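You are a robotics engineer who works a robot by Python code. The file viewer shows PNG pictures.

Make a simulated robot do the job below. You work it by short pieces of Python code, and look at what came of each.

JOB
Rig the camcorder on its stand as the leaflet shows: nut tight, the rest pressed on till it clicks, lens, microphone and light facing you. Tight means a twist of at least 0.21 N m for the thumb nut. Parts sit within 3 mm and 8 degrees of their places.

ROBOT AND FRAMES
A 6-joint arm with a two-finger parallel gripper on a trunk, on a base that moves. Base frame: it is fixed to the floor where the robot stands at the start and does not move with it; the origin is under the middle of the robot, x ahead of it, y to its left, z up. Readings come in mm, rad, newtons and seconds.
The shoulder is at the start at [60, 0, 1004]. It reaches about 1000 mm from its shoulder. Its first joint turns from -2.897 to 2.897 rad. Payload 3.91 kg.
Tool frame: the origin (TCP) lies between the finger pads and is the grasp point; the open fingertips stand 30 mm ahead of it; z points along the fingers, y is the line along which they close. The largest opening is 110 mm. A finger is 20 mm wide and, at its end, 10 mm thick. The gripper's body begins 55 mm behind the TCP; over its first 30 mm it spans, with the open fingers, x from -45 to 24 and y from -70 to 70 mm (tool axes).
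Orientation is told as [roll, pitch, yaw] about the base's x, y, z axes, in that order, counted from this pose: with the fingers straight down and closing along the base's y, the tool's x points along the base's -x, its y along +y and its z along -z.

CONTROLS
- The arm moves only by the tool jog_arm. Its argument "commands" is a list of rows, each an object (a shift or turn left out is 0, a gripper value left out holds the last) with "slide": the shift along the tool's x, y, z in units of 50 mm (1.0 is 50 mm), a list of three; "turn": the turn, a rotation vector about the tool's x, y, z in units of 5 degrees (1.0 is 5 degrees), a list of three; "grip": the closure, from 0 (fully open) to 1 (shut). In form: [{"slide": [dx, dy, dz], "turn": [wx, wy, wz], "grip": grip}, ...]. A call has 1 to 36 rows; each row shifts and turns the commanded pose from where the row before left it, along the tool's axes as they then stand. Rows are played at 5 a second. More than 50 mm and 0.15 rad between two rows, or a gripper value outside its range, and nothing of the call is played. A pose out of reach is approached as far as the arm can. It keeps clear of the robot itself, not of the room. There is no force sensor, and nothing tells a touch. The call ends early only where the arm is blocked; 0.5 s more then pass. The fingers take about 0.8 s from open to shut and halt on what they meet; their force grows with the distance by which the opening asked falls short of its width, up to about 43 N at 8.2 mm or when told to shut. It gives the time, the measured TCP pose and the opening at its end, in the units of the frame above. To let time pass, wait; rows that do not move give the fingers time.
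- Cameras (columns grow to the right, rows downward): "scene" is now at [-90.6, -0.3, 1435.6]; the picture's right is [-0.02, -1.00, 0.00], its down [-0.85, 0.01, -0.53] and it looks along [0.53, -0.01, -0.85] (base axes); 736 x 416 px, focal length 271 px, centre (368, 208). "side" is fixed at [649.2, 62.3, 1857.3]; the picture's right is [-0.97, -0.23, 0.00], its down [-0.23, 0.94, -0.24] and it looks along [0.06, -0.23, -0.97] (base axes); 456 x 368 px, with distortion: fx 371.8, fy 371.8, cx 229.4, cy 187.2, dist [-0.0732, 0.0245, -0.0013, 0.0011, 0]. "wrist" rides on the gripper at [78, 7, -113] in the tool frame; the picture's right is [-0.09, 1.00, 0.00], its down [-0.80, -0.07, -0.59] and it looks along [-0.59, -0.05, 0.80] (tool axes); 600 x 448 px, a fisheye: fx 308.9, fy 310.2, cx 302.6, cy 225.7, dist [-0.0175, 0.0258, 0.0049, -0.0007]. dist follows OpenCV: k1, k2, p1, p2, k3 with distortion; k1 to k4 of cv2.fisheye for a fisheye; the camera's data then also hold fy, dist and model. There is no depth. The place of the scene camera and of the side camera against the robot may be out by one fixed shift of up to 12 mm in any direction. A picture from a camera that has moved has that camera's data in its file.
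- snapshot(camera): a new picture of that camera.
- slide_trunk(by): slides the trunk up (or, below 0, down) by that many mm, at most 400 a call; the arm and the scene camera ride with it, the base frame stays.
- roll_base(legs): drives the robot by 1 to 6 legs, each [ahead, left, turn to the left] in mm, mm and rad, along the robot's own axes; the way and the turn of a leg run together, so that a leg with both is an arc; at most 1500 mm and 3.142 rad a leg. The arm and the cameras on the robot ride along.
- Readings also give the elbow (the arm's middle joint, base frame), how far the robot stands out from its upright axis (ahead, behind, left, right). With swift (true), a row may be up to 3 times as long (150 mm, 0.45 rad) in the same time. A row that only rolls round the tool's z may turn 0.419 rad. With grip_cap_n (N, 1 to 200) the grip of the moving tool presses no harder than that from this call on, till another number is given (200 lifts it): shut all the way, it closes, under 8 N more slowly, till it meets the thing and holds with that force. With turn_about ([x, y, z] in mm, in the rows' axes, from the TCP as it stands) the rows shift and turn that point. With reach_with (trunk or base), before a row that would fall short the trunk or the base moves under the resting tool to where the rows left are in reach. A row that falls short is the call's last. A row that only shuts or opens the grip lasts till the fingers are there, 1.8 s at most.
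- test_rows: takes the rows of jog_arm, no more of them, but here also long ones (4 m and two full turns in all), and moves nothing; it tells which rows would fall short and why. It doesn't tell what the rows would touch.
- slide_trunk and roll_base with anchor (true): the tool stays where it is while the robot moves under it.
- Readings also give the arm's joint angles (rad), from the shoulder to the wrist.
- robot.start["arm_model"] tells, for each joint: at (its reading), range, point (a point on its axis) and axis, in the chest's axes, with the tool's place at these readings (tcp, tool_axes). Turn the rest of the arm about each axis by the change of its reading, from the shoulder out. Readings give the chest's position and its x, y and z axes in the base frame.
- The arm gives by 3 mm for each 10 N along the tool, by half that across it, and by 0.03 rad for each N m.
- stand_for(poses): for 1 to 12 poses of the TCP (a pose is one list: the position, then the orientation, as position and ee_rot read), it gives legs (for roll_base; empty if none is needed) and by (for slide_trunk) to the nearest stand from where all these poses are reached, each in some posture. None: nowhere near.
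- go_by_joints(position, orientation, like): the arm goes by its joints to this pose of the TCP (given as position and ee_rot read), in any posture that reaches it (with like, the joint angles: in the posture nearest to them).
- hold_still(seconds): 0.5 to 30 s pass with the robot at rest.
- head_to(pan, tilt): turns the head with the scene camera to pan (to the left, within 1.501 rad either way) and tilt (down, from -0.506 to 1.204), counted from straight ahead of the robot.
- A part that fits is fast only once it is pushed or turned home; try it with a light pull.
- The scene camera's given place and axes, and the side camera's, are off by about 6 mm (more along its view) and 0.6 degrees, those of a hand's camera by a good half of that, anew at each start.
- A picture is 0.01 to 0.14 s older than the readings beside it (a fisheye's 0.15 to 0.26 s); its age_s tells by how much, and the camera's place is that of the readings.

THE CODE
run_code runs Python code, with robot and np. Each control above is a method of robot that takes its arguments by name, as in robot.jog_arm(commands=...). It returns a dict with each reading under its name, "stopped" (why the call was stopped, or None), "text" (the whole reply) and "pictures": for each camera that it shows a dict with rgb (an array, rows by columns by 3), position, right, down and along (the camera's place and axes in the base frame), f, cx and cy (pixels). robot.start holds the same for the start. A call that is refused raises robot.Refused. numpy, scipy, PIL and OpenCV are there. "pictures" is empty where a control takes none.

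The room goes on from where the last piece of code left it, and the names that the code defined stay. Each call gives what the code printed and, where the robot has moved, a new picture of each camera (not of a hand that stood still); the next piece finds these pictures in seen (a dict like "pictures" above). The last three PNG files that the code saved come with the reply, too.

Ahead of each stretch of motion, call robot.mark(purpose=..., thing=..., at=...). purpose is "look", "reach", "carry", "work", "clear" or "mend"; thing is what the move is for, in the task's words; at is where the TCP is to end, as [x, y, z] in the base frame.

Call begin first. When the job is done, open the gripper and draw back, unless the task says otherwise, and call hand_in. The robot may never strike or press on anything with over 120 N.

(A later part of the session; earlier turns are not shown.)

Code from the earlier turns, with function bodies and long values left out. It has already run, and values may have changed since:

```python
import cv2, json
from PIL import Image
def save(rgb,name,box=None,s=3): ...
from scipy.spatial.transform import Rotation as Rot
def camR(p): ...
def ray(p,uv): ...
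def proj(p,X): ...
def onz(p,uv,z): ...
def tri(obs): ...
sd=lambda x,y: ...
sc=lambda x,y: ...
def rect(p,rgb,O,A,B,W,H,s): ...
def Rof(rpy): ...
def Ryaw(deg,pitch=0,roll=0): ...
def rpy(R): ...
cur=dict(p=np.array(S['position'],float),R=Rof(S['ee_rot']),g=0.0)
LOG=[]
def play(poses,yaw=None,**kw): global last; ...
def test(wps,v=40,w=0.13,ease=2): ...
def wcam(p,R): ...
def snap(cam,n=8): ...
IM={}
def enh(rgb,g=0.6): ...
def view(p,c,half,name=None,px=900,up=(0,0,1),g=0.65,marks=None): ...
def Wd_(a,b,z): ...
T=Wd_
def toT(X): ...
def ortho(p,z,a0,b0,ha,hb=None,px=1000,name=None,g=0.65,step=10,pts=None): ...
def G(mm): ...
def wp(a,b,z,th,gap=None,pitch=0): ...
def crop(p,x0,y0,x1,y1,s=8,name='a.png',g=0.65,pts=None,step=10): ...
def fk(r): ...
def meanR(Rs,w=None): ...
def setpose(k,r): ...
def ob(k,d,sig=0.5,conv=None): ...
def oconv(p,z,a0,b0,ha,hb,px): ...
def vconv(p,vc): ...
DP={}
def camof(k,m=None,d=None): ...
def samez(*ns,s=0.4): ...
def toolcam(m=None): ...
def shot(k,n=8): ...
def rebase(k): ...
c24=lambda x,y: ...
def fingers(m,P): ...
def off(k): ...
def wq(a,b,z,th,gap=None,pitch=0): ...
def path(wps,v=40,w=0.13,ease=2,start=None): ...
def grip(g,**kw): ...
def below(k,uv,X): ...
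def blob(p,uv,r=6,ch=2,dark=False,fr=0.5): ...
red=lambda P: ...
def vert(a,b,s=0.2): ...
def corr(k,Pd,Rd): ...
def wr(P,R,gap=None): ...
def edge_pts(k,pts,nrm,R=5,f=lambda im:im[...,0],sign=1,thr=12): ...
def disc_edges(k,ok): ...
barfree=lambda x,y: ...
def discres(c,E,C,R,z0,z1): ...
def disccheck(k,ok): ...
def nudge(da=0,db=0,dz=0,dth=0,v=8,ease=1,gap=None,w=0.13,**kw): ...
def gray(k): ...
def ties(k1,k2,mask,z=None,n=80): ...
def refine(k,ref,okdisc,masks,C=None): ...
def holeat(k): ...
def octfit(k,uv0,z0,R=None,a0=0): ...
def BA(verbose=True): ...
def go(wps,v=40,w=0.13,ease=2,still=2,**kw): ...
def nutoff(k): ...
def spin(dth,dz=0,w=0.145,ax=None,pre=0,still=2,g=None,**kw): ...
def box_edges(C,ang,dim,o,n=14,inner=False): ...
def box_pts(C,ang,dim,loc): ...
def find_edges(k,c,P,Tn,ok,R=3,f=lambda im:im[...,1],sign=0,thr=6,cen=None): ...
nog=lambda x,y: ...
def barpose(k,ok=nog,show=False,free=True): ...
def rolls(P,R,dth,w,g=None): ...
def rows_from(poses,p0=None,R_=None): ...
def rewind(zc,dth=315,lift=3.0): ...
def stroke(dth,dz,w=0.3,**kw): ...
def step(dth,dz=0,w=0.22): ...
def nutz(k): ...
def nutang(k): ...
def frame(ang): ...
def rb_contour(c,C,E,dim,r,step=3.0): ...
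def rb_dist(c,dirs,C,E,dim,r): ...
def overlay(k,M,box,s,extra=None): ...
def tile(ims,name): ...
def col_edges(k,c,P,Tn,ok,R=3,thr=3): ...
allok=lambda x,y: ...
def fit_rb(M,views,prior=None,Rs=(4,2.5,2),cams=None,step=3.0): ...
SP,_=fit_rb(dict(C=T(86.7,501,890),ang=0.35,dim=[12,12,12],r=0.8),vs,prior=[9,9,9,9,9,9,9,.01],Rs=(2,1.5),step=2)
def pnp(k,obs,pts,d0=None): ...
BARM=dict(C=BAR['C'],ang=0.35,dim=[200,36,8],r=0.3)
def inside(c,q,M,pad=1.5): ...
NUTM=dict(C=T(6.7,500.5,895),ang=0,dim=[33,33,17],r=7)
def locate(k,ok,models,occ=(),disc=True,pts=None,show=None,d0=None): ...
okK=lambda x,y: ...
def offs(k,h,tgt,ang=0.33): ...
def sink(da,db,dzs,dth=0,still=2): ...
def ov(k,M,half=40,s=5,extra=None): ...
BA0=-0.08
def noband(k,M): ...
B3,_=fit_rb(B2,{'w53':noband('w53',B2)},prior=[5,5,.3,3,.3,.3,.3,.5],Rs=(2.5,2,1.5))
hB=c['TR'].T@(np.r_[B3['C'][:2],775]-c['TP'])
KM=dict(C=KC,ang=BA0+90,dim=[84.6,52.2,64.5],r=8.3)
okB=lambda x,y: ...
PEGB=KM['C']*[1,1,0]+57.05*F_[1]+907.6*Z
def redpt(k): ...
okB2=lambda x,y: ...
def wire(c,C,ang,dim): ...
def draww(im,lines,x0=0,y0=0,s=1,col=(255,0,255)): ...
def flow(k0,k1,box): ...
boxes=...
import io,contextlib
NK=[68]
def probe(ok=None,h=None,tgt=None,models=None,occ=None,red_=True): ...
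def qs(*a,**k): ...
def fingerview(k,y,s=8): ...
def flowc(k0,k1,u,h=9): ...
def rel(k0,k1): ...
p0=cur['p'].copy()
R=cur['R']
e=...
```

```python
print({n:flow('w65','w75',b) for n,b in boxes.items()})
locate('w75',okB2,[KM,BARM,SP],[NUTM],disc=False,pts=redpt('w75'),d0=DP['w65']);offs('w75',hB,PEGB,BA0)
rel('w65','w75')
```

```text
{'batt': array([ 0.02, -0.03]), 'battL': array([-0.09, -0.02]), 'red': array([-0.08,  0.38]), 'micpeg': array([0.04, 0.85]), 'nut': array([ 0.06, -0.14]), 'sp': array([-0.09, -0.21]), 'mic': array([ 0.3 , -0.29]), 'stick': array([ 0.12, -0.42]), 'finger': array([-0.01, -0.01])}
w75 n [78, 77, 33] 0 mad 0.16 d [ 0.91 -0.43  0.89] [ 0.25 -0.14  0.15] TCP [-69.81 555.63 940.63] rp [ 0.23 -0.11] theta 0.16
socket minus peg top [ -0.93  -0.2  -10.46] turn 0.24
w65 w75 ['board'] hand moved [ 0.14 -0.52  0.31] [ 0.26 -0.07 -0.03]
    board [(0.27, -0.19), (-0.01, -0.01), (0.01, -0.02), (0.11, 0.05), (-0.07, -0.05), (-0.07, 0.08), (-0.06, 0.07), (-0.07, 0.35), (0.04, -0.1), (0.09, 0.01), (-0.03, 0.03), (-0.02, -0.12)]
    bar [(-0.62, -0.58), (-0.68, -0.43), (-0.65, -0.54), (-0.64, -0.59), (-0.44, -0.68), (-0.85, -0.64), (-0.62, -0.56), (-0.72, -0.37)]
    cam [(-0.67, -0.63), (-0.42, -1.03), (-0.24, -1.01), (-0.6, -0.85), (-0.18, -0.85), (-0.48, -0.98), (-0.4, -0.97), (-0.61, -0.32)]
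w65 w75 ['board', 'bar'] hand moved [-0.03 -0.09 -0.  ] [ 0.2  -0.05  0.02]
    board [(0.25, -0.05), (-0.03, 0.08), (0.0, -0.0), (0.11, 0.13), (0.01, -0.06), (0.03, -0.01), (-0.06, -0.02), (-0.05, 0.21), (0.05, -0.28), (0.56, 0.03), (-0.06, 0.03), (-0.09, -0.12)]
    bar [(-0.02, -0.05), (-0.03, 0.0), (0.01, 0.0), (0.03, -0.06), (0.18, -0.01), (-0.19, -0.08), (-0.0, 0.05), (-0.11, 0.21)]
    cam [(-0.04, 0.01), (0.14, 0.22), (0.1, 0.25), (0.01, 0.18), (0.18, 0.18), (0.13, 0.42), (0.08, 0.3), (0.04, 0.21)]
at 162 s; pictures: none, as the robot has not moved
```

```python
def probe(ok=None,h=None,tgt=None,models=None,occ=None,red_=True,ref=None):
    k='w%d'%NK[0];NK[0]+=1
    with contextlib.redirect_stdout(io.StringIO()):
        shot(k);best=None
        for d0 in ([None] if ref is None else [None,DP[ref]]):
            c=locate(k,ok or okB2,models or [KM,BARM,SP],occ or [NUTM],disc=False,pts=redpt(k) if red_ else None,d0=d0)
        e,th=offs(k,hB if h is None else h,PEGB if tgt is None else tgt,BA0)
    print(k,'cmd',toT(cur['p']).round(1),'read-cmd',toT(IM[k]['tp']-cur['p']).round(1),'vis-cmd',toT(c['TP']-cur['p']).round(1),'offs',e.round(2),'turn',round(th,2),'rp',np.degrees(rpy(c['TR']))[:2].round(2))
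    if ref: print({n:flow(ref,k,b) for n,b in boxes.items()})
    return e
qs(0,0,[-1.5,-3],still=2);e=probe(ref='w75')
```

```text
w76 cmd [-69.  555.2 927.3] read-cmd [-1.7  0.9 12.6] vis-cmd [-0.8  0.5 13.3] offs [ -0.92  -0.14 -10.44] turn 0.22 rp [ 0.18 -0.11]
{'batt': array([-0.01,  0.01]), 'battL': array([-0.02,  0.02]), 'red': array([-0.17, -0.2 ]), 'micpeg': array([-0.39, -0.33]), 'nut': array([ 0.04, -0.  ]), 'sp': array([ 0.2 , -0.08]), 'mic': array([0.16, 0.27]), 'stick': array([0.16, 0.37]), 'finger': array([0.01, 0.02])}
at 163 s; pictures: scene, wrist, side
```

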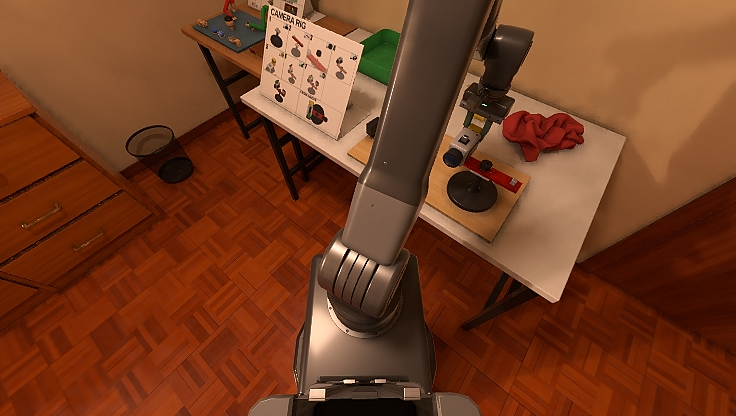

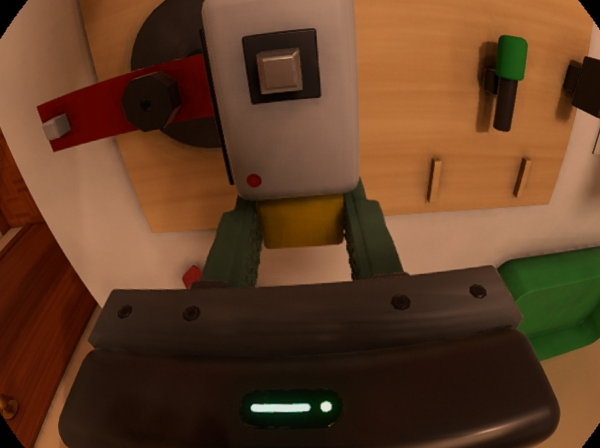

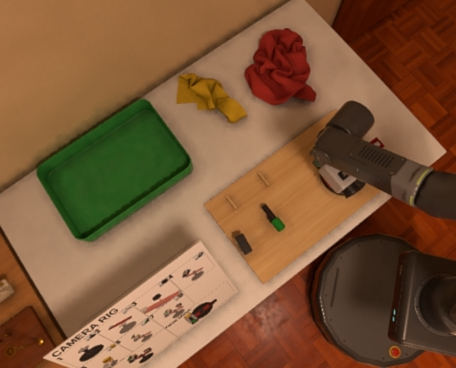

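```python
robot.mark(purpose='work',thing='battery: light pull to check',at=[474,-300,940])
qs(0,0,[5,10,13.5,16,17.5,18.7],still=2);e=probe(ref='w75')
for a,b in [('w49','w50'),('w50','w51')]:
    print(a,b,toT(IM[a]['cmd'][0]).round(1),toT(IM[b]['cmd'][0]).round(1),{n:flow(a,b,bx) for n,bx in {'nut':(150,150,215,215),'sp':(60,180,110,225),'mic':(480,85,530,180),'cam':(265,185,340,260)}.items()})
```

```text
w77 cmd [-69.  555.2 946. ] read-cmd [-0.5  0.9 -2.7] vis-cmd [-0.9  0.5 -2.1] offs [-0.95 -0.23 -7.2 ] turn 0.14 rp [0.14 0.03]
{'batt': array([-0.01,  0.01]), 'battL': array([0.  , 0.03]), 'red': array([ 0.36, -4.23]), 'micpeg': array([-0.07, -2.8 ]), 'nut': array([ 2.08, -1.14]), 'sp': array([ 3.33, -1.54]), 'mic': array([-1.71, -0.34]), 'stick': array([-0.73, -0.64]), 'finger': array([ 0.01, -0.03])}
w49 w50 [-67.5 500.3 929.7] [-67.5 500.3 940.2] {'nut': array([-0.01, -0.03]), 'sp': array([ 0.04, -0.02]), 'mic': array([-0.03, -0.03]), 'cam': array([-0.01,  0.05])}
w50 w51 [-67.5 500.3 940.2] [-67.5 500.3 941.7] {'nut': array([0.01, 0.01]), 'sp': array([-0.02, -0.02]), 'mic': array([-0.1 , -0.19]), 'cam': array([ 0.02, -0.03])}
at 165 s; pictures: scene, wrist, side
```

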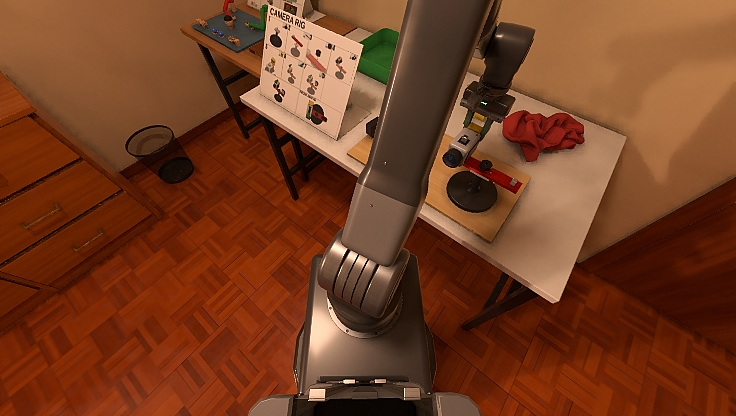

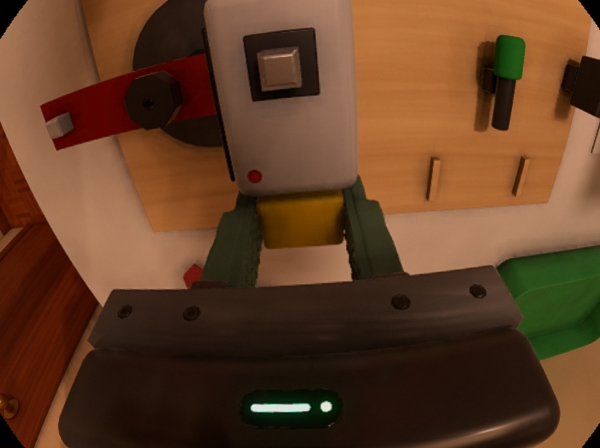

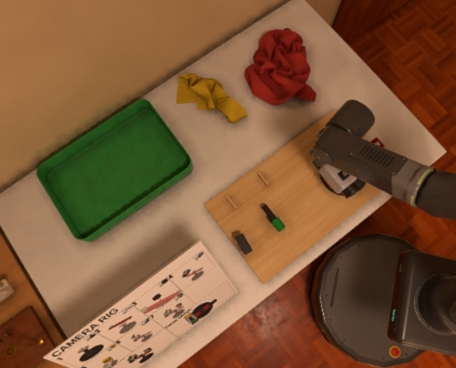

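```python
robot.mark(purpose='mend',thing='battery: lift it clear of its peg',at=[474,-300,972])
p0=cur['p'].copy();R=cur['R']
play([(p0+T(0,0,dz),R,None) for dz in (-1.4,-1.4,-1.4,0,1.5,1.5,1.5)],cur['yaw'],grip_cap_n=2)
e=probe(ref='w77')
```

```text
t 166.4 pos [473.7, -298.5, 944.6] err [ 1.4  1.3 -2.9] rot err [-0.004  0.009 -0.005] gap 38.0 q [0.494, 0.651, 0.0, 1.456, -0.009, 1.037, 0.202] stopped None
w78 cmd [-69.  555.2 947.5] read-cmd [-1.6 -0.  -3.6] vis-cmd [-1.1  0.3 -2.9] offs [-1.05 -0.66 -6.43] turn 0.07 rp [-0.11  0.27]
{'batt': array([-0.05, -0.68]), 'battL': array([-0.31, -0.71]), 'red': array([-0.29, -0.21]), 'micpeg': array([-0.75,  0.63]), 'nut': array([1.07, 0.26]), 'sp': array([ 1.74, -0.05]), 'mic': array([-0.13,  0.53]), 'stick': array([0.12, 0.25]), 'finger': array([ 0.85, -0.01])}
at 166 s; pictures: scene, wrist, side
```

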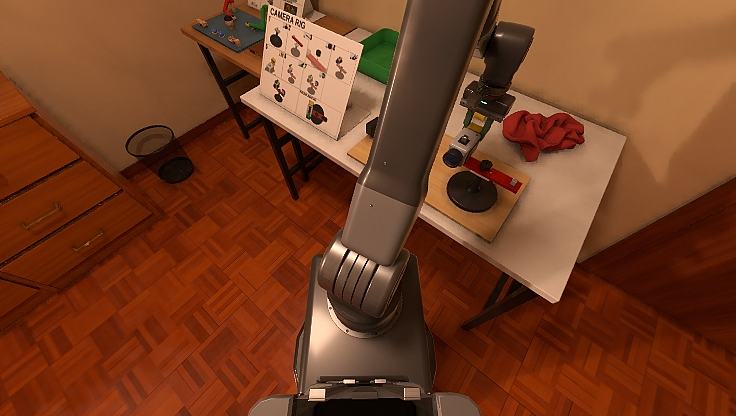

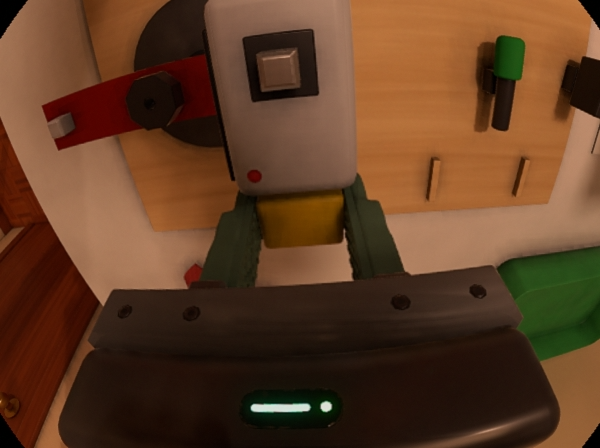

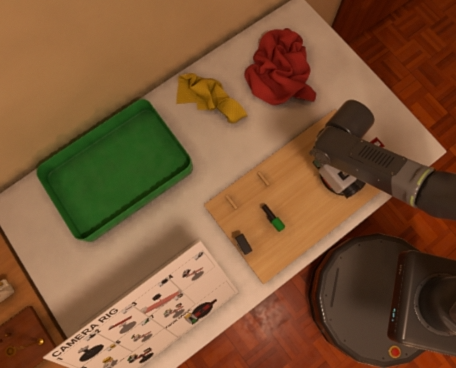

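```python
p0=cur['p'].copy();R=cur['R']
play([(p0+T(0,0,dz),R,G(44)) for dz in (-1.5,-2.5,-2.5,-2.5,-2.5,-2.5)],cur['yaw'],grip_cap_n=200)
e=probe(ref='w77')
def battfit(k):
    c=camof(k)
    M=dict(C=c['TP']+c['TR']@(hB-[0,0,23.4]),ang=90.,dim=B3['dim'],r=B3['r'])
    return M
a=[crop(IM[k],230,160,380,270,5,None) for k in ['w75','w77','w78','w79']]
Image.fromarray(np.vstack([np.hstack(a[:2]),np.hstack(a[2:])])).save('c.png')
```

```text
t 167.7 pos [474.8, -299.2, 943.9] err [ 2.5  0.6 -1.1] rot err [-0.003  0.002 -0.006] gap 44.0 q [0.496, 0.651, 0.0, 1.456, -0.003, 1.03, 0.197] stopped None
w79 cmd [-69.  555.2 945. ] read-cmd [-2.1  1.6 -2.1] vis-cmd [-2.   1.2 -0.6] offs [-2.09  0.51 -6.72] turn 0.08 rp [ 0.15 -0.05]
{'batt': array([-1.77, -1.3 ]), 'battL': array([13.14, -1.36]), 'red': array([-2.82, -1.55]), 'micpeg': array([-3.68, -1.49]), 'nut': array([-1.78, -0.82]), 'sp': array([-1.04, -0.56]), 'mic': array([-1.36, -1.35]), 'stick': array([-1.26, -1.19]), 'finger': array([ 7.52, -0.51])}
at 168 s; pictures: scene, wrist, side, c.png
```

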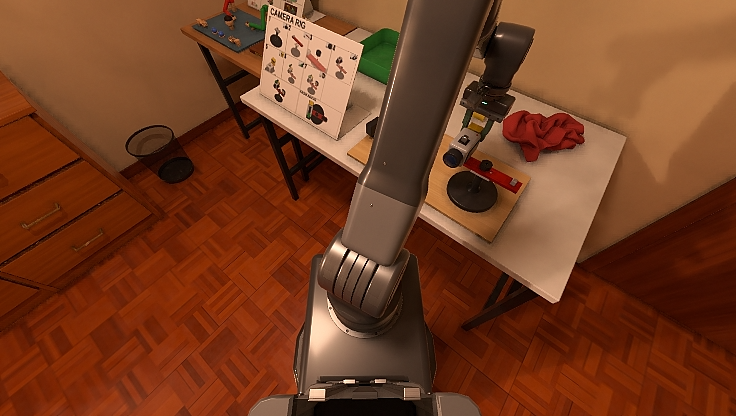

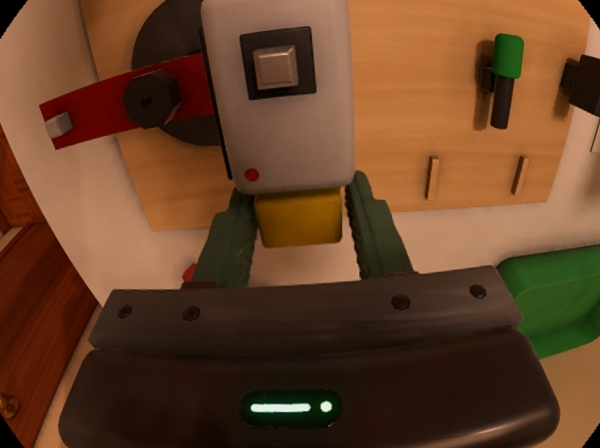

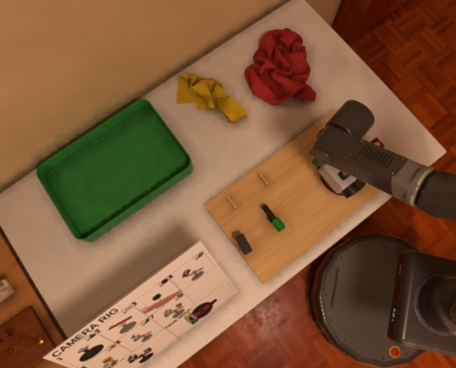

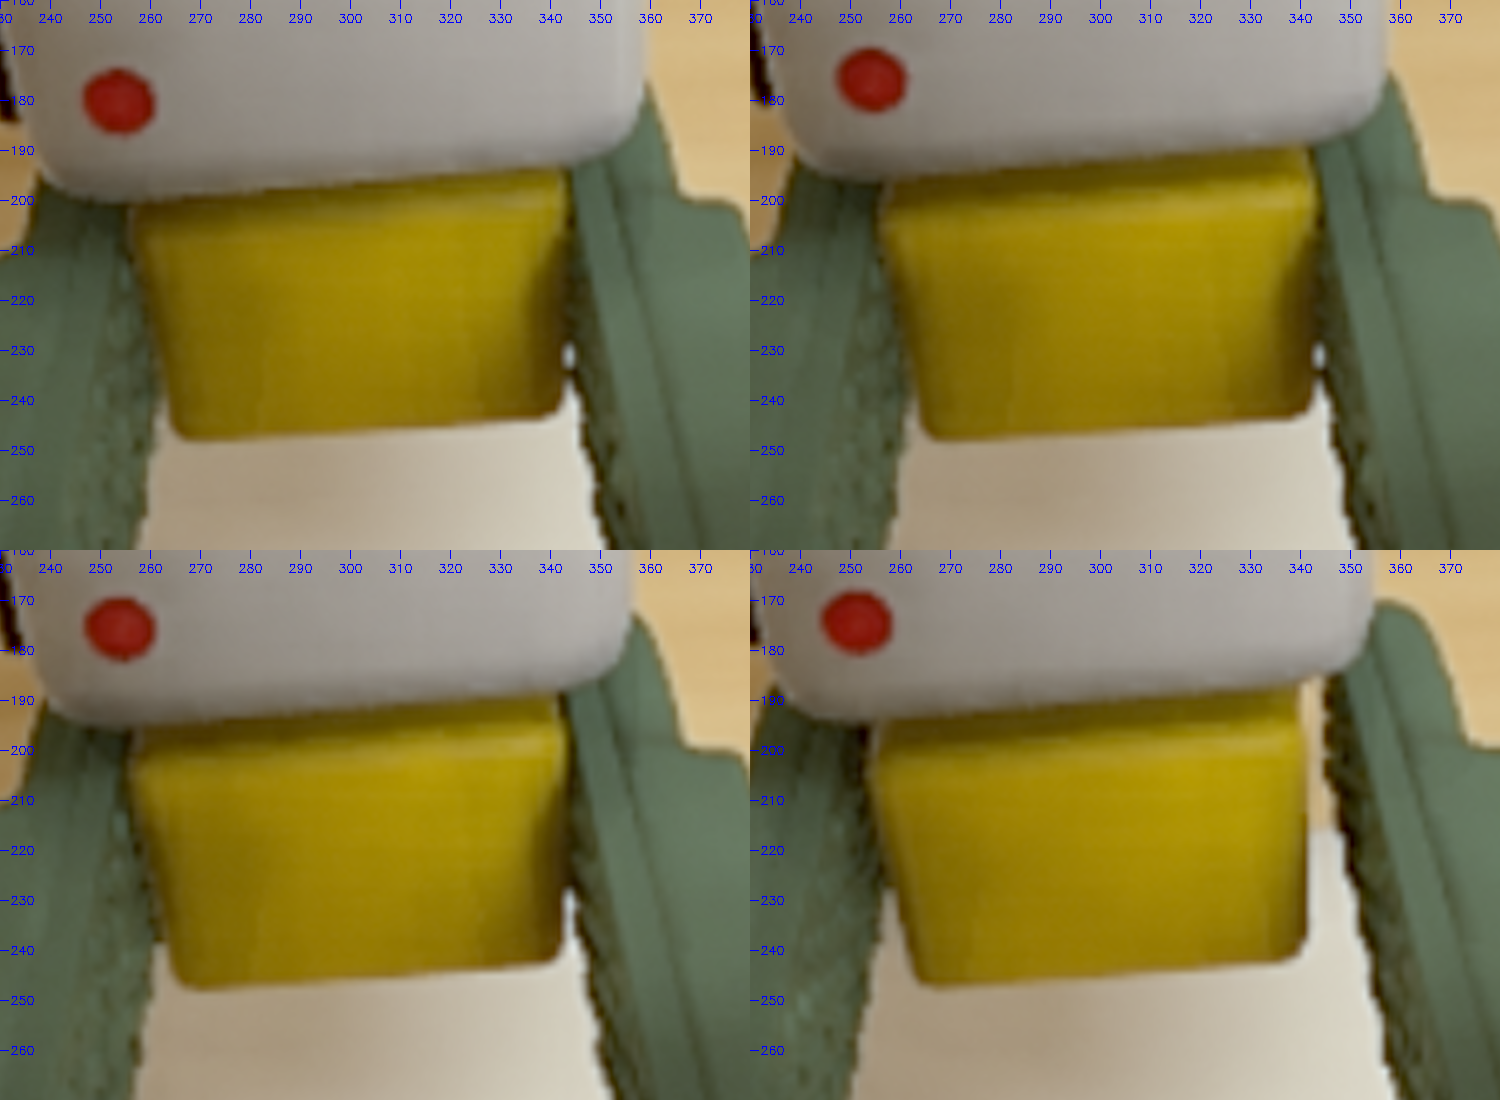

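```python
ims=[]
for k in ['w17','w18']:
    cc=camof(k);im,vc=view(cc,T(-238,418,781),22,px=800,g=.6)
    def pp(X):
        d=X-vc['position'];return np.array([vc['cx']+vc['f']*d@vc['right']/(d@vc['along']),vc['cy']+vc['f']*d@vc['down']/(d@vc['along'])])
    for b in (408,420):
        for z in range(773,791,2):
            q=pp(T(-236.5,b,z));cv2.circle(im,(int(q[0]),int(q[1])),2,(255,0,255),-1);cv2.putText(im,str(z-775),(int(q[0])+5,int(q[1])+4),0,.4,(0,255,255),1)
    ims.append(im)
Image.fromarray(np.hstack(ims)).save('a.png')
for i,(p,R,r) in enumerate(LOG[:26]):
    print(r['time_s'],'cmd',toT(p).round(1),'act',toT(np.array(r['position'])).round(1),'dz',round(r['position'][2]-p[2],1),'gap',r['finger_gap'])
```

```text
3.0 cmd [-649.7  371.6 1020. ] act [-646.8  371.4 1021.6] dz 1.6 gap 110.0
7.3 cmd [-140.  595.  915.] act [-136.6  594.6  918.1] dz 3.1 gap 60.2
8.9 cmd [-87.  612.2 836. ] act [-88.3 612.3 833.4] dz -2.6 gap 56.8
10.7 cmd [-81.2 616.4 803.3] act [-82.7 615.6 801.8] dz -1.5 gap 50.8
11.8 cmd [-81.2 616.4 801.8] act [-82.6 615.8 801.9] dz 0.1 gap 35.5
17.5 cmd [-32.7 575.5 964.3] act [-34.1 576.2 960.9] dz -3.4 gap 35.5
18.9 cmd [ -2.7 534.5 938.3] act [ -3.9 533.6 934.2] dz -4.1 gap 35.5
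20.3 cmd [  5.7 501.2 930.9] act [  3.4 502.4 927.4] dz -3.5 gap 35.5
21.0 cmd [  6.9 499.5 928.4] act [  5.3 499.5 925.4] dz -3.0 gap 35.5
22.2 cmd [  6.9 499.8 916.4] act [  5.3 498.7 922.6] dz 6.2 gap 35.5
23.2 cmd [  6.4 500.8 923.9] act [  4.  501.5 922.5] dz -1.4 gap 35.5
23.9 cmd [  5.1 501.6 923.4] act [  4.  501.4 922.5] dz -0.9 gap 35.5
25.2 cmd [  5.4 499.5 921.4] act [  3.  499.7 919.5] dz -1.9 gap 35.5
26.7 cmd [  5.8 500.1 901.9] act [  2.3 500.7 901.6] dz -0.3 gap 35.5
27.5 cmd [  5.8 500.1 897.4] act [  2.3 500.7 901.5] dz 4.1 gap 35.5
28.2 cmd [  5.8 500.1 903.4] act [  2.7 500.6 901.3] dz -2.1 gap 53.7
29.6 cmd [ -6.5 504.  955. ] act [ -9.5 503.9 954.8] dz -0.2 gap 53.7
32.3 cmd [-173.9  545.8  838.5] act [-176.   546.5  833.8] dz -4.7 gap 53.7
34.4 cmd [-174.2  546.8  811.1] act [-176.2  547.1  806.7] dz -4.4 gap 28.7
37.4 cmd [  9.5 502.2 965.3] act [  8.5 503.3 963.4] dz -1.9 gap 28.7
39.4 cmd [  7.5 502.3 933.3] act [  7.  503.6 931.2] dz -2.1 gap 28.7
40.7 cmd [  7.5 501.3 925.8] act [  6.9 501.9 922.5] dz -3.3 gap 28.7
41.6 cmd [  7.5 501.6 921.8] act [  6.8 501.8 920. ] dz -1.8 gap 28.7
45.3 cmd [  8.1 498.4 919.3] act [  6.8 499.9 920.3] dz 1.0 gap 28.7
50.8 cmd [  6.  501.5 918.7] act [  6.1 501.5 919.2] dz 0.5 gap 28.7
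57.3 cmd [  6.9 500.3 921.3] act [  6.  500.2 921.5] dz 0.2 gap 28.6
at 168 s; pictures: a.png
```

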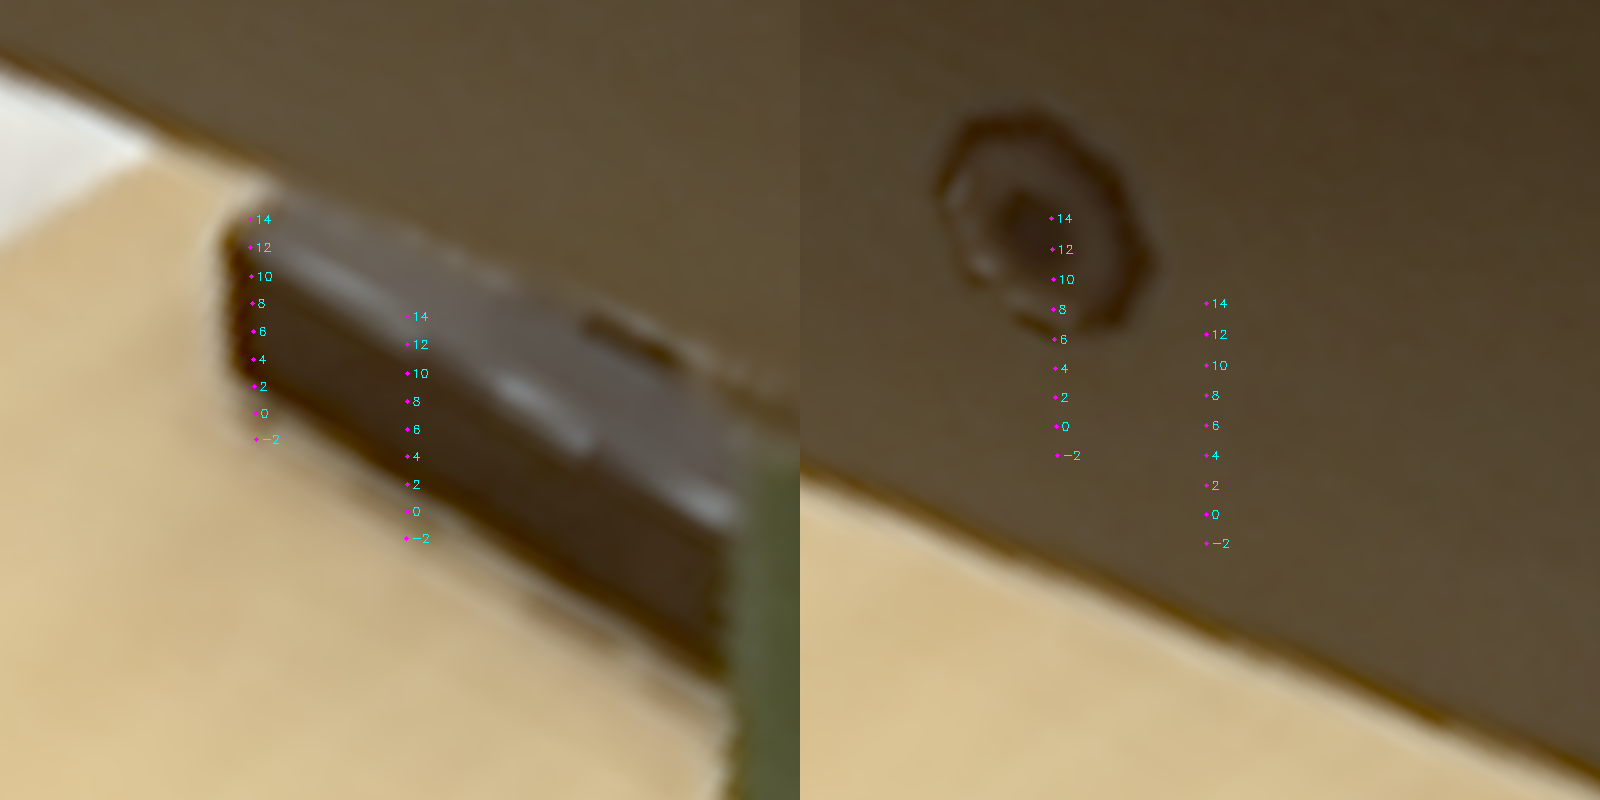

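```python
p0=cur['p'].copy();R=cur['R']
with contextlib.redirect_stdout(io.StringIO()):
    r=play([(p0+T(0.4,-0.2,-0.2),R,1.0)]*5,cur['yaw'])
print(r['finger_gap'])
eA=probe(ref='w77')
qs(0,0,[3,7,12,19,25,27],still=0)
robot.mark(purpose='carry',thing='battery onto its peg',at=[474,-300,954])
qs(0,0,[-3,-9,-13,-15.5,-17],still=2);e=probe()
print('off axis',(e-eA)[:2])
```

```text
37.2
w80 cmd [-68.6 555.  944.8] read-cmd [-1.9  2.5 -2.1] vis-cmd [-2.7  1.2  0.2] offs [-2.21  0.36 -6.1 ] turn 0.01 rp [-0.04 -0.1 ]
{'batt': array([ 0.04, -1.42]), 'battL': array([ 0.23, -1.25]), 'red': array([ 0.76, -1.48]), 'micpeg': array([ 0.78, -1.52]), 'nut': array([ 0.1, -0.9]), 'sp': array([ 0.11, -0.63]), 'mic': array([-0.38, -1.22]), 'stick': array([-0.15, -1.16]), 'finger': array([-0.05, -0.04])}
w81 cmd [-68.6 555.  954.8] read-cmd [-2.8  1.2 -2.4] vis-cmd [-1.9  1.  -0.9] offs [-1.61  0.03  2.86] turn 0.0 rp [0.22 0.03]
off axis [ 0.595 -0.33 ]
at 172 s; pictures: scene, wrist, side
```

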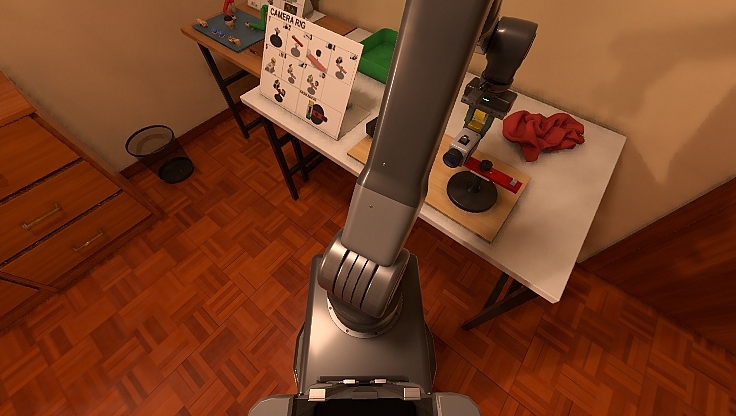

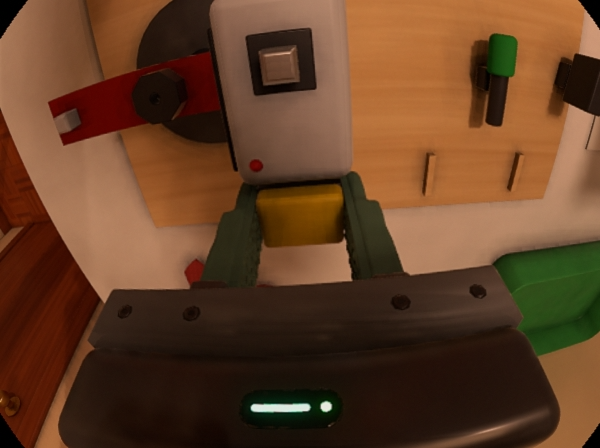

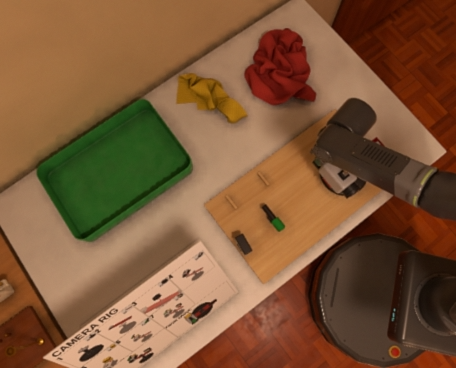

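```python
def relocate(k,ref,**kw):
    c=camof(ref);d0=np.r_[(IM[k]['cmd'][0]-IM[ref]['cmd'][0])+c['TP']-IM[k]['tp'],Rot.from_matrix(c['TR']@IM[k]['tR'].T).as_rotvec()]
    locate(k,okB2,[KM,BARM,SP],[NUTM],disc=False,pts=redpt(k),d0=d0)
    locate(k,okB2,[KM,BARM,SP],[NUTM],disc=False,pts=redpt(k),d0=DP[k]);return offs(k,hB,PEGB,BA0)
relocate('w79','w77');eA,_=relocate('w80','w77');e,_=relocate('w81','w71')
print({n:flow('w71','w81',b) for n,b in boxes.items()})
print({n:flow('w80','w81',b) for n,b in boxes.items() if n.startswith('batt')})
print(e-eA)
```

```text
w79 n [77, 75, 32] 0 mad 0.15 d [ 0.12 -0.39  1.4 ] [ 0.25 -0.04  0.12] TCP [-71.02 556.38 944.35] rp [ 0.16 -0.04] theta 0.0
w79 n [77, 75, 32] 0 mad 0.15 d [ 0.12 -0.39  1.4 ] [ 0.24 -0.04  0.12] TCP [-71.02 556.39 944.36] rp [ 0.16 -0.05] theta -0.0
socket minus peg top [-2.08  0.52 -6.73] turn 0.08
w80 n [77, 78, 32] 0 mad 0.13 d [ 1.02 -1.13  1.64] [ 0.26 -0.01  0.03] TCP [-69.54 556.3  944.35] rp [ 0.22 -0.03] theta -0.03
w80 n [77, 78, 32] 0 mad 0.14 d [ 1.01 -1.14  1.67] [ 0.26 -0.01  0.04] TCP [-69.56 556.29 944.38] rp [ 0.22 -0.03] theta -0.02
socket minus peg top [-0.66  0.41 -6.71] turn 0.06
w81 n [76, 77, 31] 0 mad 0.18 d [ 0.96 -0.18  1.4 ] [ 0.24  0.   -0.02] TCP [-70.47 555.99 953.87] rp [0.21 0.04] theta -0.08
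w81 n [76, 77, 31] 0 mad 0.19 d [ 0.94 -0.2   1.46] [ 0.24  0.   -0.02] TCP [-70.49 555.97 953.92] rp [0.21 0.04] theta -0.08
socket minus peg top [-1.59  0.04  2.83] turn 0.0
{'batt': array([ 0.09, -1.42]), 'battL': array([ 0.15, -1.21]), 'red': array([-2.36,  2.39]), 'micpeg': array([-3.8 ,  4.14]), 'nut': array([-0.87,  2.23]), 'sp': array([-0.96,  2.6 ]), 'mic': array([-0.76,  0.78]), 'stick': array([-0.95,  0.62]), 'finger': array([-0.,  0.])}
{'batt': array([-0.08, -0.  ]), 'battL': array([-0.03, -0.07])}
[-0.927 -0.37   9.542]
at 172 s; pictures: none, as the robot has not moved
```

```python
p0=cur['p'].copy();R=cur['R']
with contextlib.redirect_stdout(io.StringIO()):
    play([(p0+T(*d),R,None) for d in [(0.7,0.25,0),(0.7,0.25,-1.5),(0.7,0.25,-4),(0.7,0.25,-7),(0.7,0.25,-7)]],cur['yaw'])
with contextlib.redirect_stdout(io.StringIO()): shot('w82')
NK[0]=83
e,_=relocate('w82','w72')
if e[2]<0:
    robot.mark(purpose='work',thing='battery: press on till it clicks',at=[474,-300,939])
    qs(0,0,[-4,-8,-12,-15,-17],still=2)
    with contextlib.redirect_stdout(io.StringIO()): shot('w83')
    NK[0]=84
    relocate('w83','w75');print(toT(cur['p']),toT(IM['w83']['tp']));print({n:flow('w75','w83',b) for n,b in boxes.items()})
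```

```text
w82 n [77, 77, 32] 0 mad 0.15 d [0.14 0.24 3.64] [0.28 0.06 0.  ] TCP [-69.41 556.16 949.13] rp [ 0.27 -0.17] theta -0.01
w82 n [77, 76, 32] 0 mad 0.16 d [0.13 0.23 3.7 ] [0.28 0.05 0.  ] TCP [-69.42 556.15 949.19] rp [ 0.28 -0.18] theta -0.02
socket minus peg top [-0.58  0.38 -1.9 ] turn 0.06
w83 n [76, 77, 32] 0 mad 0.16 d [ 0.22 -0.1   1.73] [ 0.27 -0.05  0.01] TCP [-69.63 556.18 940.85] rp [ 0.07 -0.28] theta -0.03
w83 n [77, 78, 33] 0 mad 0.17 d [ 0.21 -0.1   1.8 ] [ 0.27 -0.07  0.  ] TCP [-69.64 556.18 940.92] rp [ 0.08 -0.29] theta -0.04
socket minus peg top [ -0.64   0.49 -10.17] turn 0.04
[-67.945 555.206 930.82 ] [-69.847 556.275 939.117]
{'batt': array([ 0.08, -1.42]), 'battL': array([ 0.24, -1.24]), 'red': array([-0.1 , -1.39]), 'micpeg': array([-0.64, -1.74]), 'nut': array([ 0.31, -0.87]), 'sp': array([ 0.57, -0.56]), 'mic': array([ 0.51, -0.84]), 'stick': array([ 0.47, -0.68]), 'finger': array([ 0.  , -0.03])}
at 175 s; pictures: scene, wrist, side
```

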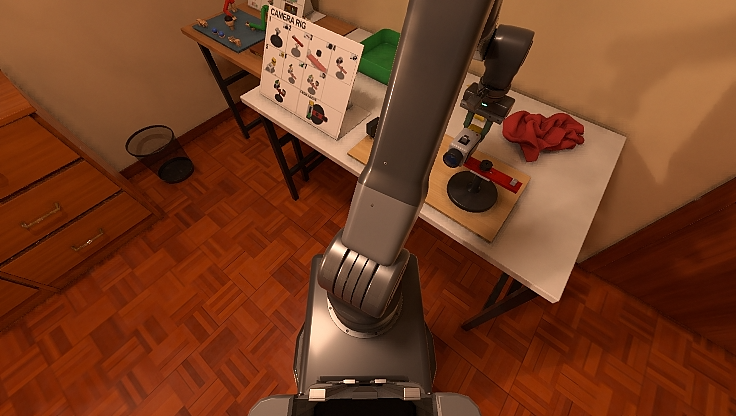

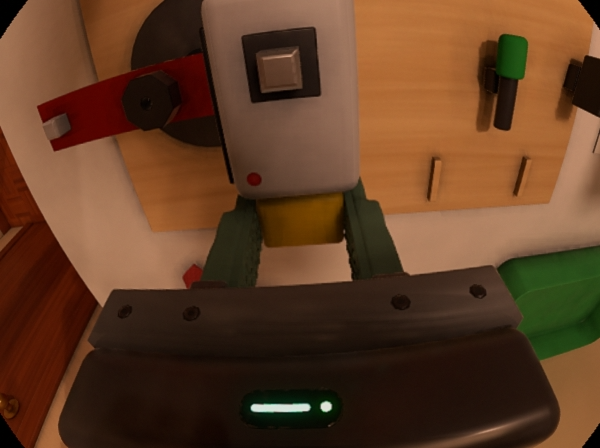

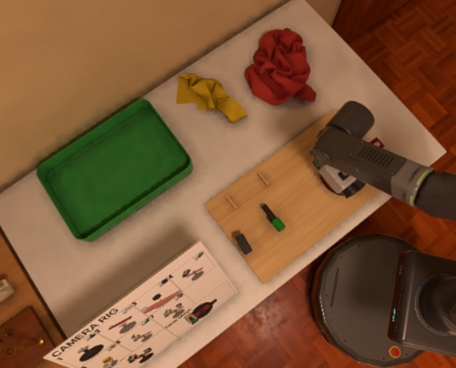

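```python
robot.mark(purpose='work',thing='battery: light pull to check',at=[474,-300,939.5])
qs(0,0,[4,8,10.5,11.8],still=2)
with contextlib.redirect_stdout(io.StringIO()): shot('w84')
NK[0]=85
relocate('w84','w83');print(toT(cur['p']),toT(IM['w84']['tp']));print({n:flow('w83','w84',b) for n,b in boxes.items()})
rel('w83','w84')
```

```text
w84 n [0, 67, 15] 0 mad 0.14 d [ 6.86 -0.58  3.42] [-0.18  0.26  0.24] TCP [-61.78 555.47 942.71] rp [-0.28 -0.21] theta 0.13
w84 n [0, 64, 15] 0 mad 0.14 d [ 7.12 -0.68  3.47] [-0.19  0.25  0.27] TCP [-61.52 555.37 942.76] rp [-0.28 -0.22] theta 0.16
socket minus peg top [ 7.75 -0.38 -8.33] turn 0.24
[-67.945 555.206 942.62 ] [-68.641 556.051 939.287]
{'batt': array([-0.08,  0.02]), 'battL': array([0.02, 0.05]), 'red': array([ 0.11, -0.56]), 'micpeg': array([ 0.41, -1.02]), 'nut': array([-0.07,  0.2 ]), 'sp': array([-0.06,  0.21]), 'mic': array([-0.7 ,  0.21]), 'stick': array([-0.4 ,  0.22]), 'finger': array([-0., -0.])}
w83 w84 ['board'] hand moved [ 0.3  -0.12 -0.09] [-0.14  0.21 -0.02]
    board [(0.04, 0.02), (-0.04, -0.07), (-0.1, -0.01), (0.08, 0.1), (0.02, -0.09), (-0.2, 0.04), (0.05, -0.04), (0.15, -0.28), (-0.02, 0.17), (0.01, 0.03), (-0.03, -0.02), (0.01, 0.06)]
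    bar [(0.32, -0.45), (0.2, -0.49), (0.18, -0.46), (0.01, -0.33), (-0.11, -0.22), (0.05, -0.43), (0.26, -0.3), (-0.31, -0.3)]
    cam [(-0.68, -0.82), (-0.63, -0.84), (-0.7, -0.87), (-0.55, -0.95), (-0.75, -0.93), (-0.81, -1.14), (-0.55, -1.42), (-0.36, -0.61)]
w83 w84 ['board', 'bar'] hand moved [0.1  0.02 0.11] [-0.16  0.15 -0.  ]
    board [(0.09, 0.05), (0.0, -0.06), (-0.06, -0.01), (0.11, 0.11), (0.06, -0.07), (-0.15, 0.05), (0.03, -0.09), (0.13, -0.35), (-0.08, 0.05), (-0.04, 0.27), (-0.07, -0.06), (-0.01, 0.03)]
    bar [(0.1, -0.09), (0.04, -0.09), (0.0, -0.07), (-0.12, 0.07), (-0.14, 0.1), (0.06, -0.06), (0.28, 0.03), (-0.22, 0.05)]
    cam [(-0.21, -0.27), (-0.16, -0.5), (-0.06, -0.51), (-0.06, -0.48), (-0.13, -0.46), (-0.17, -0.68), (0.18, -0.88), (-0.0, -0.12)]
at 176 s; pictures: scene, wrist, side
```

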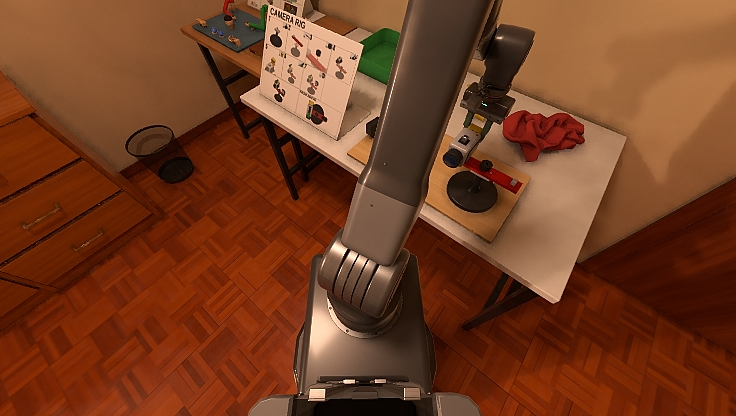

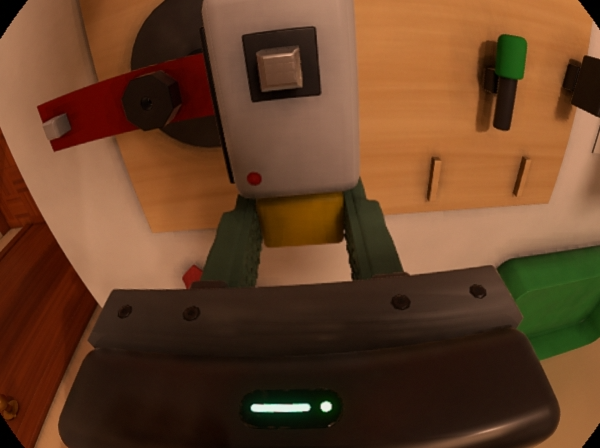

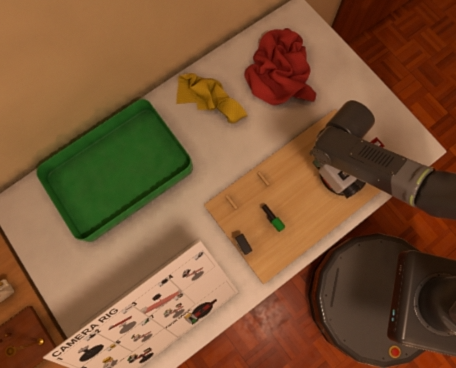

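```python
DP['w84']=DP['w83'].copy()
ims=[]
for k in ['w52','w53','w45','w44','w20','w33','w75','w46']:
    cc=camof(k);im,vc=view(cc,T(-259,520,797),55,px=440,g=.5);cv2.putText(im,k+(' *' if k in DP else ''),(5,20),0,.7,(0,0,255),2);ims.append(im)
Image.fromarray(np.vstack([np.hstack(ims[:4]),np.hstack(ims[4:])])).save('a.png')
print([k for k in DP])
```

```text
['sc1', 'sd1', 'w0', 'w1', 'w2', 'w3', 'w4', 'w6', 'w7', 'w11', 'w12', 'w13', 'w14', 'w15', 'w16', 'w17', 'w8', 'w18', 'w20', 'w43', 'w21', 'w23', 'w25', 'w29', 'w33', 'w35', 'w39', 'w36', 'w44', 'w46', 'w47', 'w48', 'w49', 'w50', 'w51', 'w22', 'w27', 'w30', 'w24', 'w38', 'w54', 'w55', 'w56', 'w57', 'w58', 'w59', 'w60', 'w61', 'w62', 'w63', 'w64', 'w65', 'w66', 'w67', 'w68', 'w69', 'w70', 'w71', 'w72', 'w73', 'w74', 'w75', 'w76', 'w77', 'w78', 'w79', 'w80', 'w81', 'w82', 'w83', 'w84']
at 176 s; pictures: a.png
```

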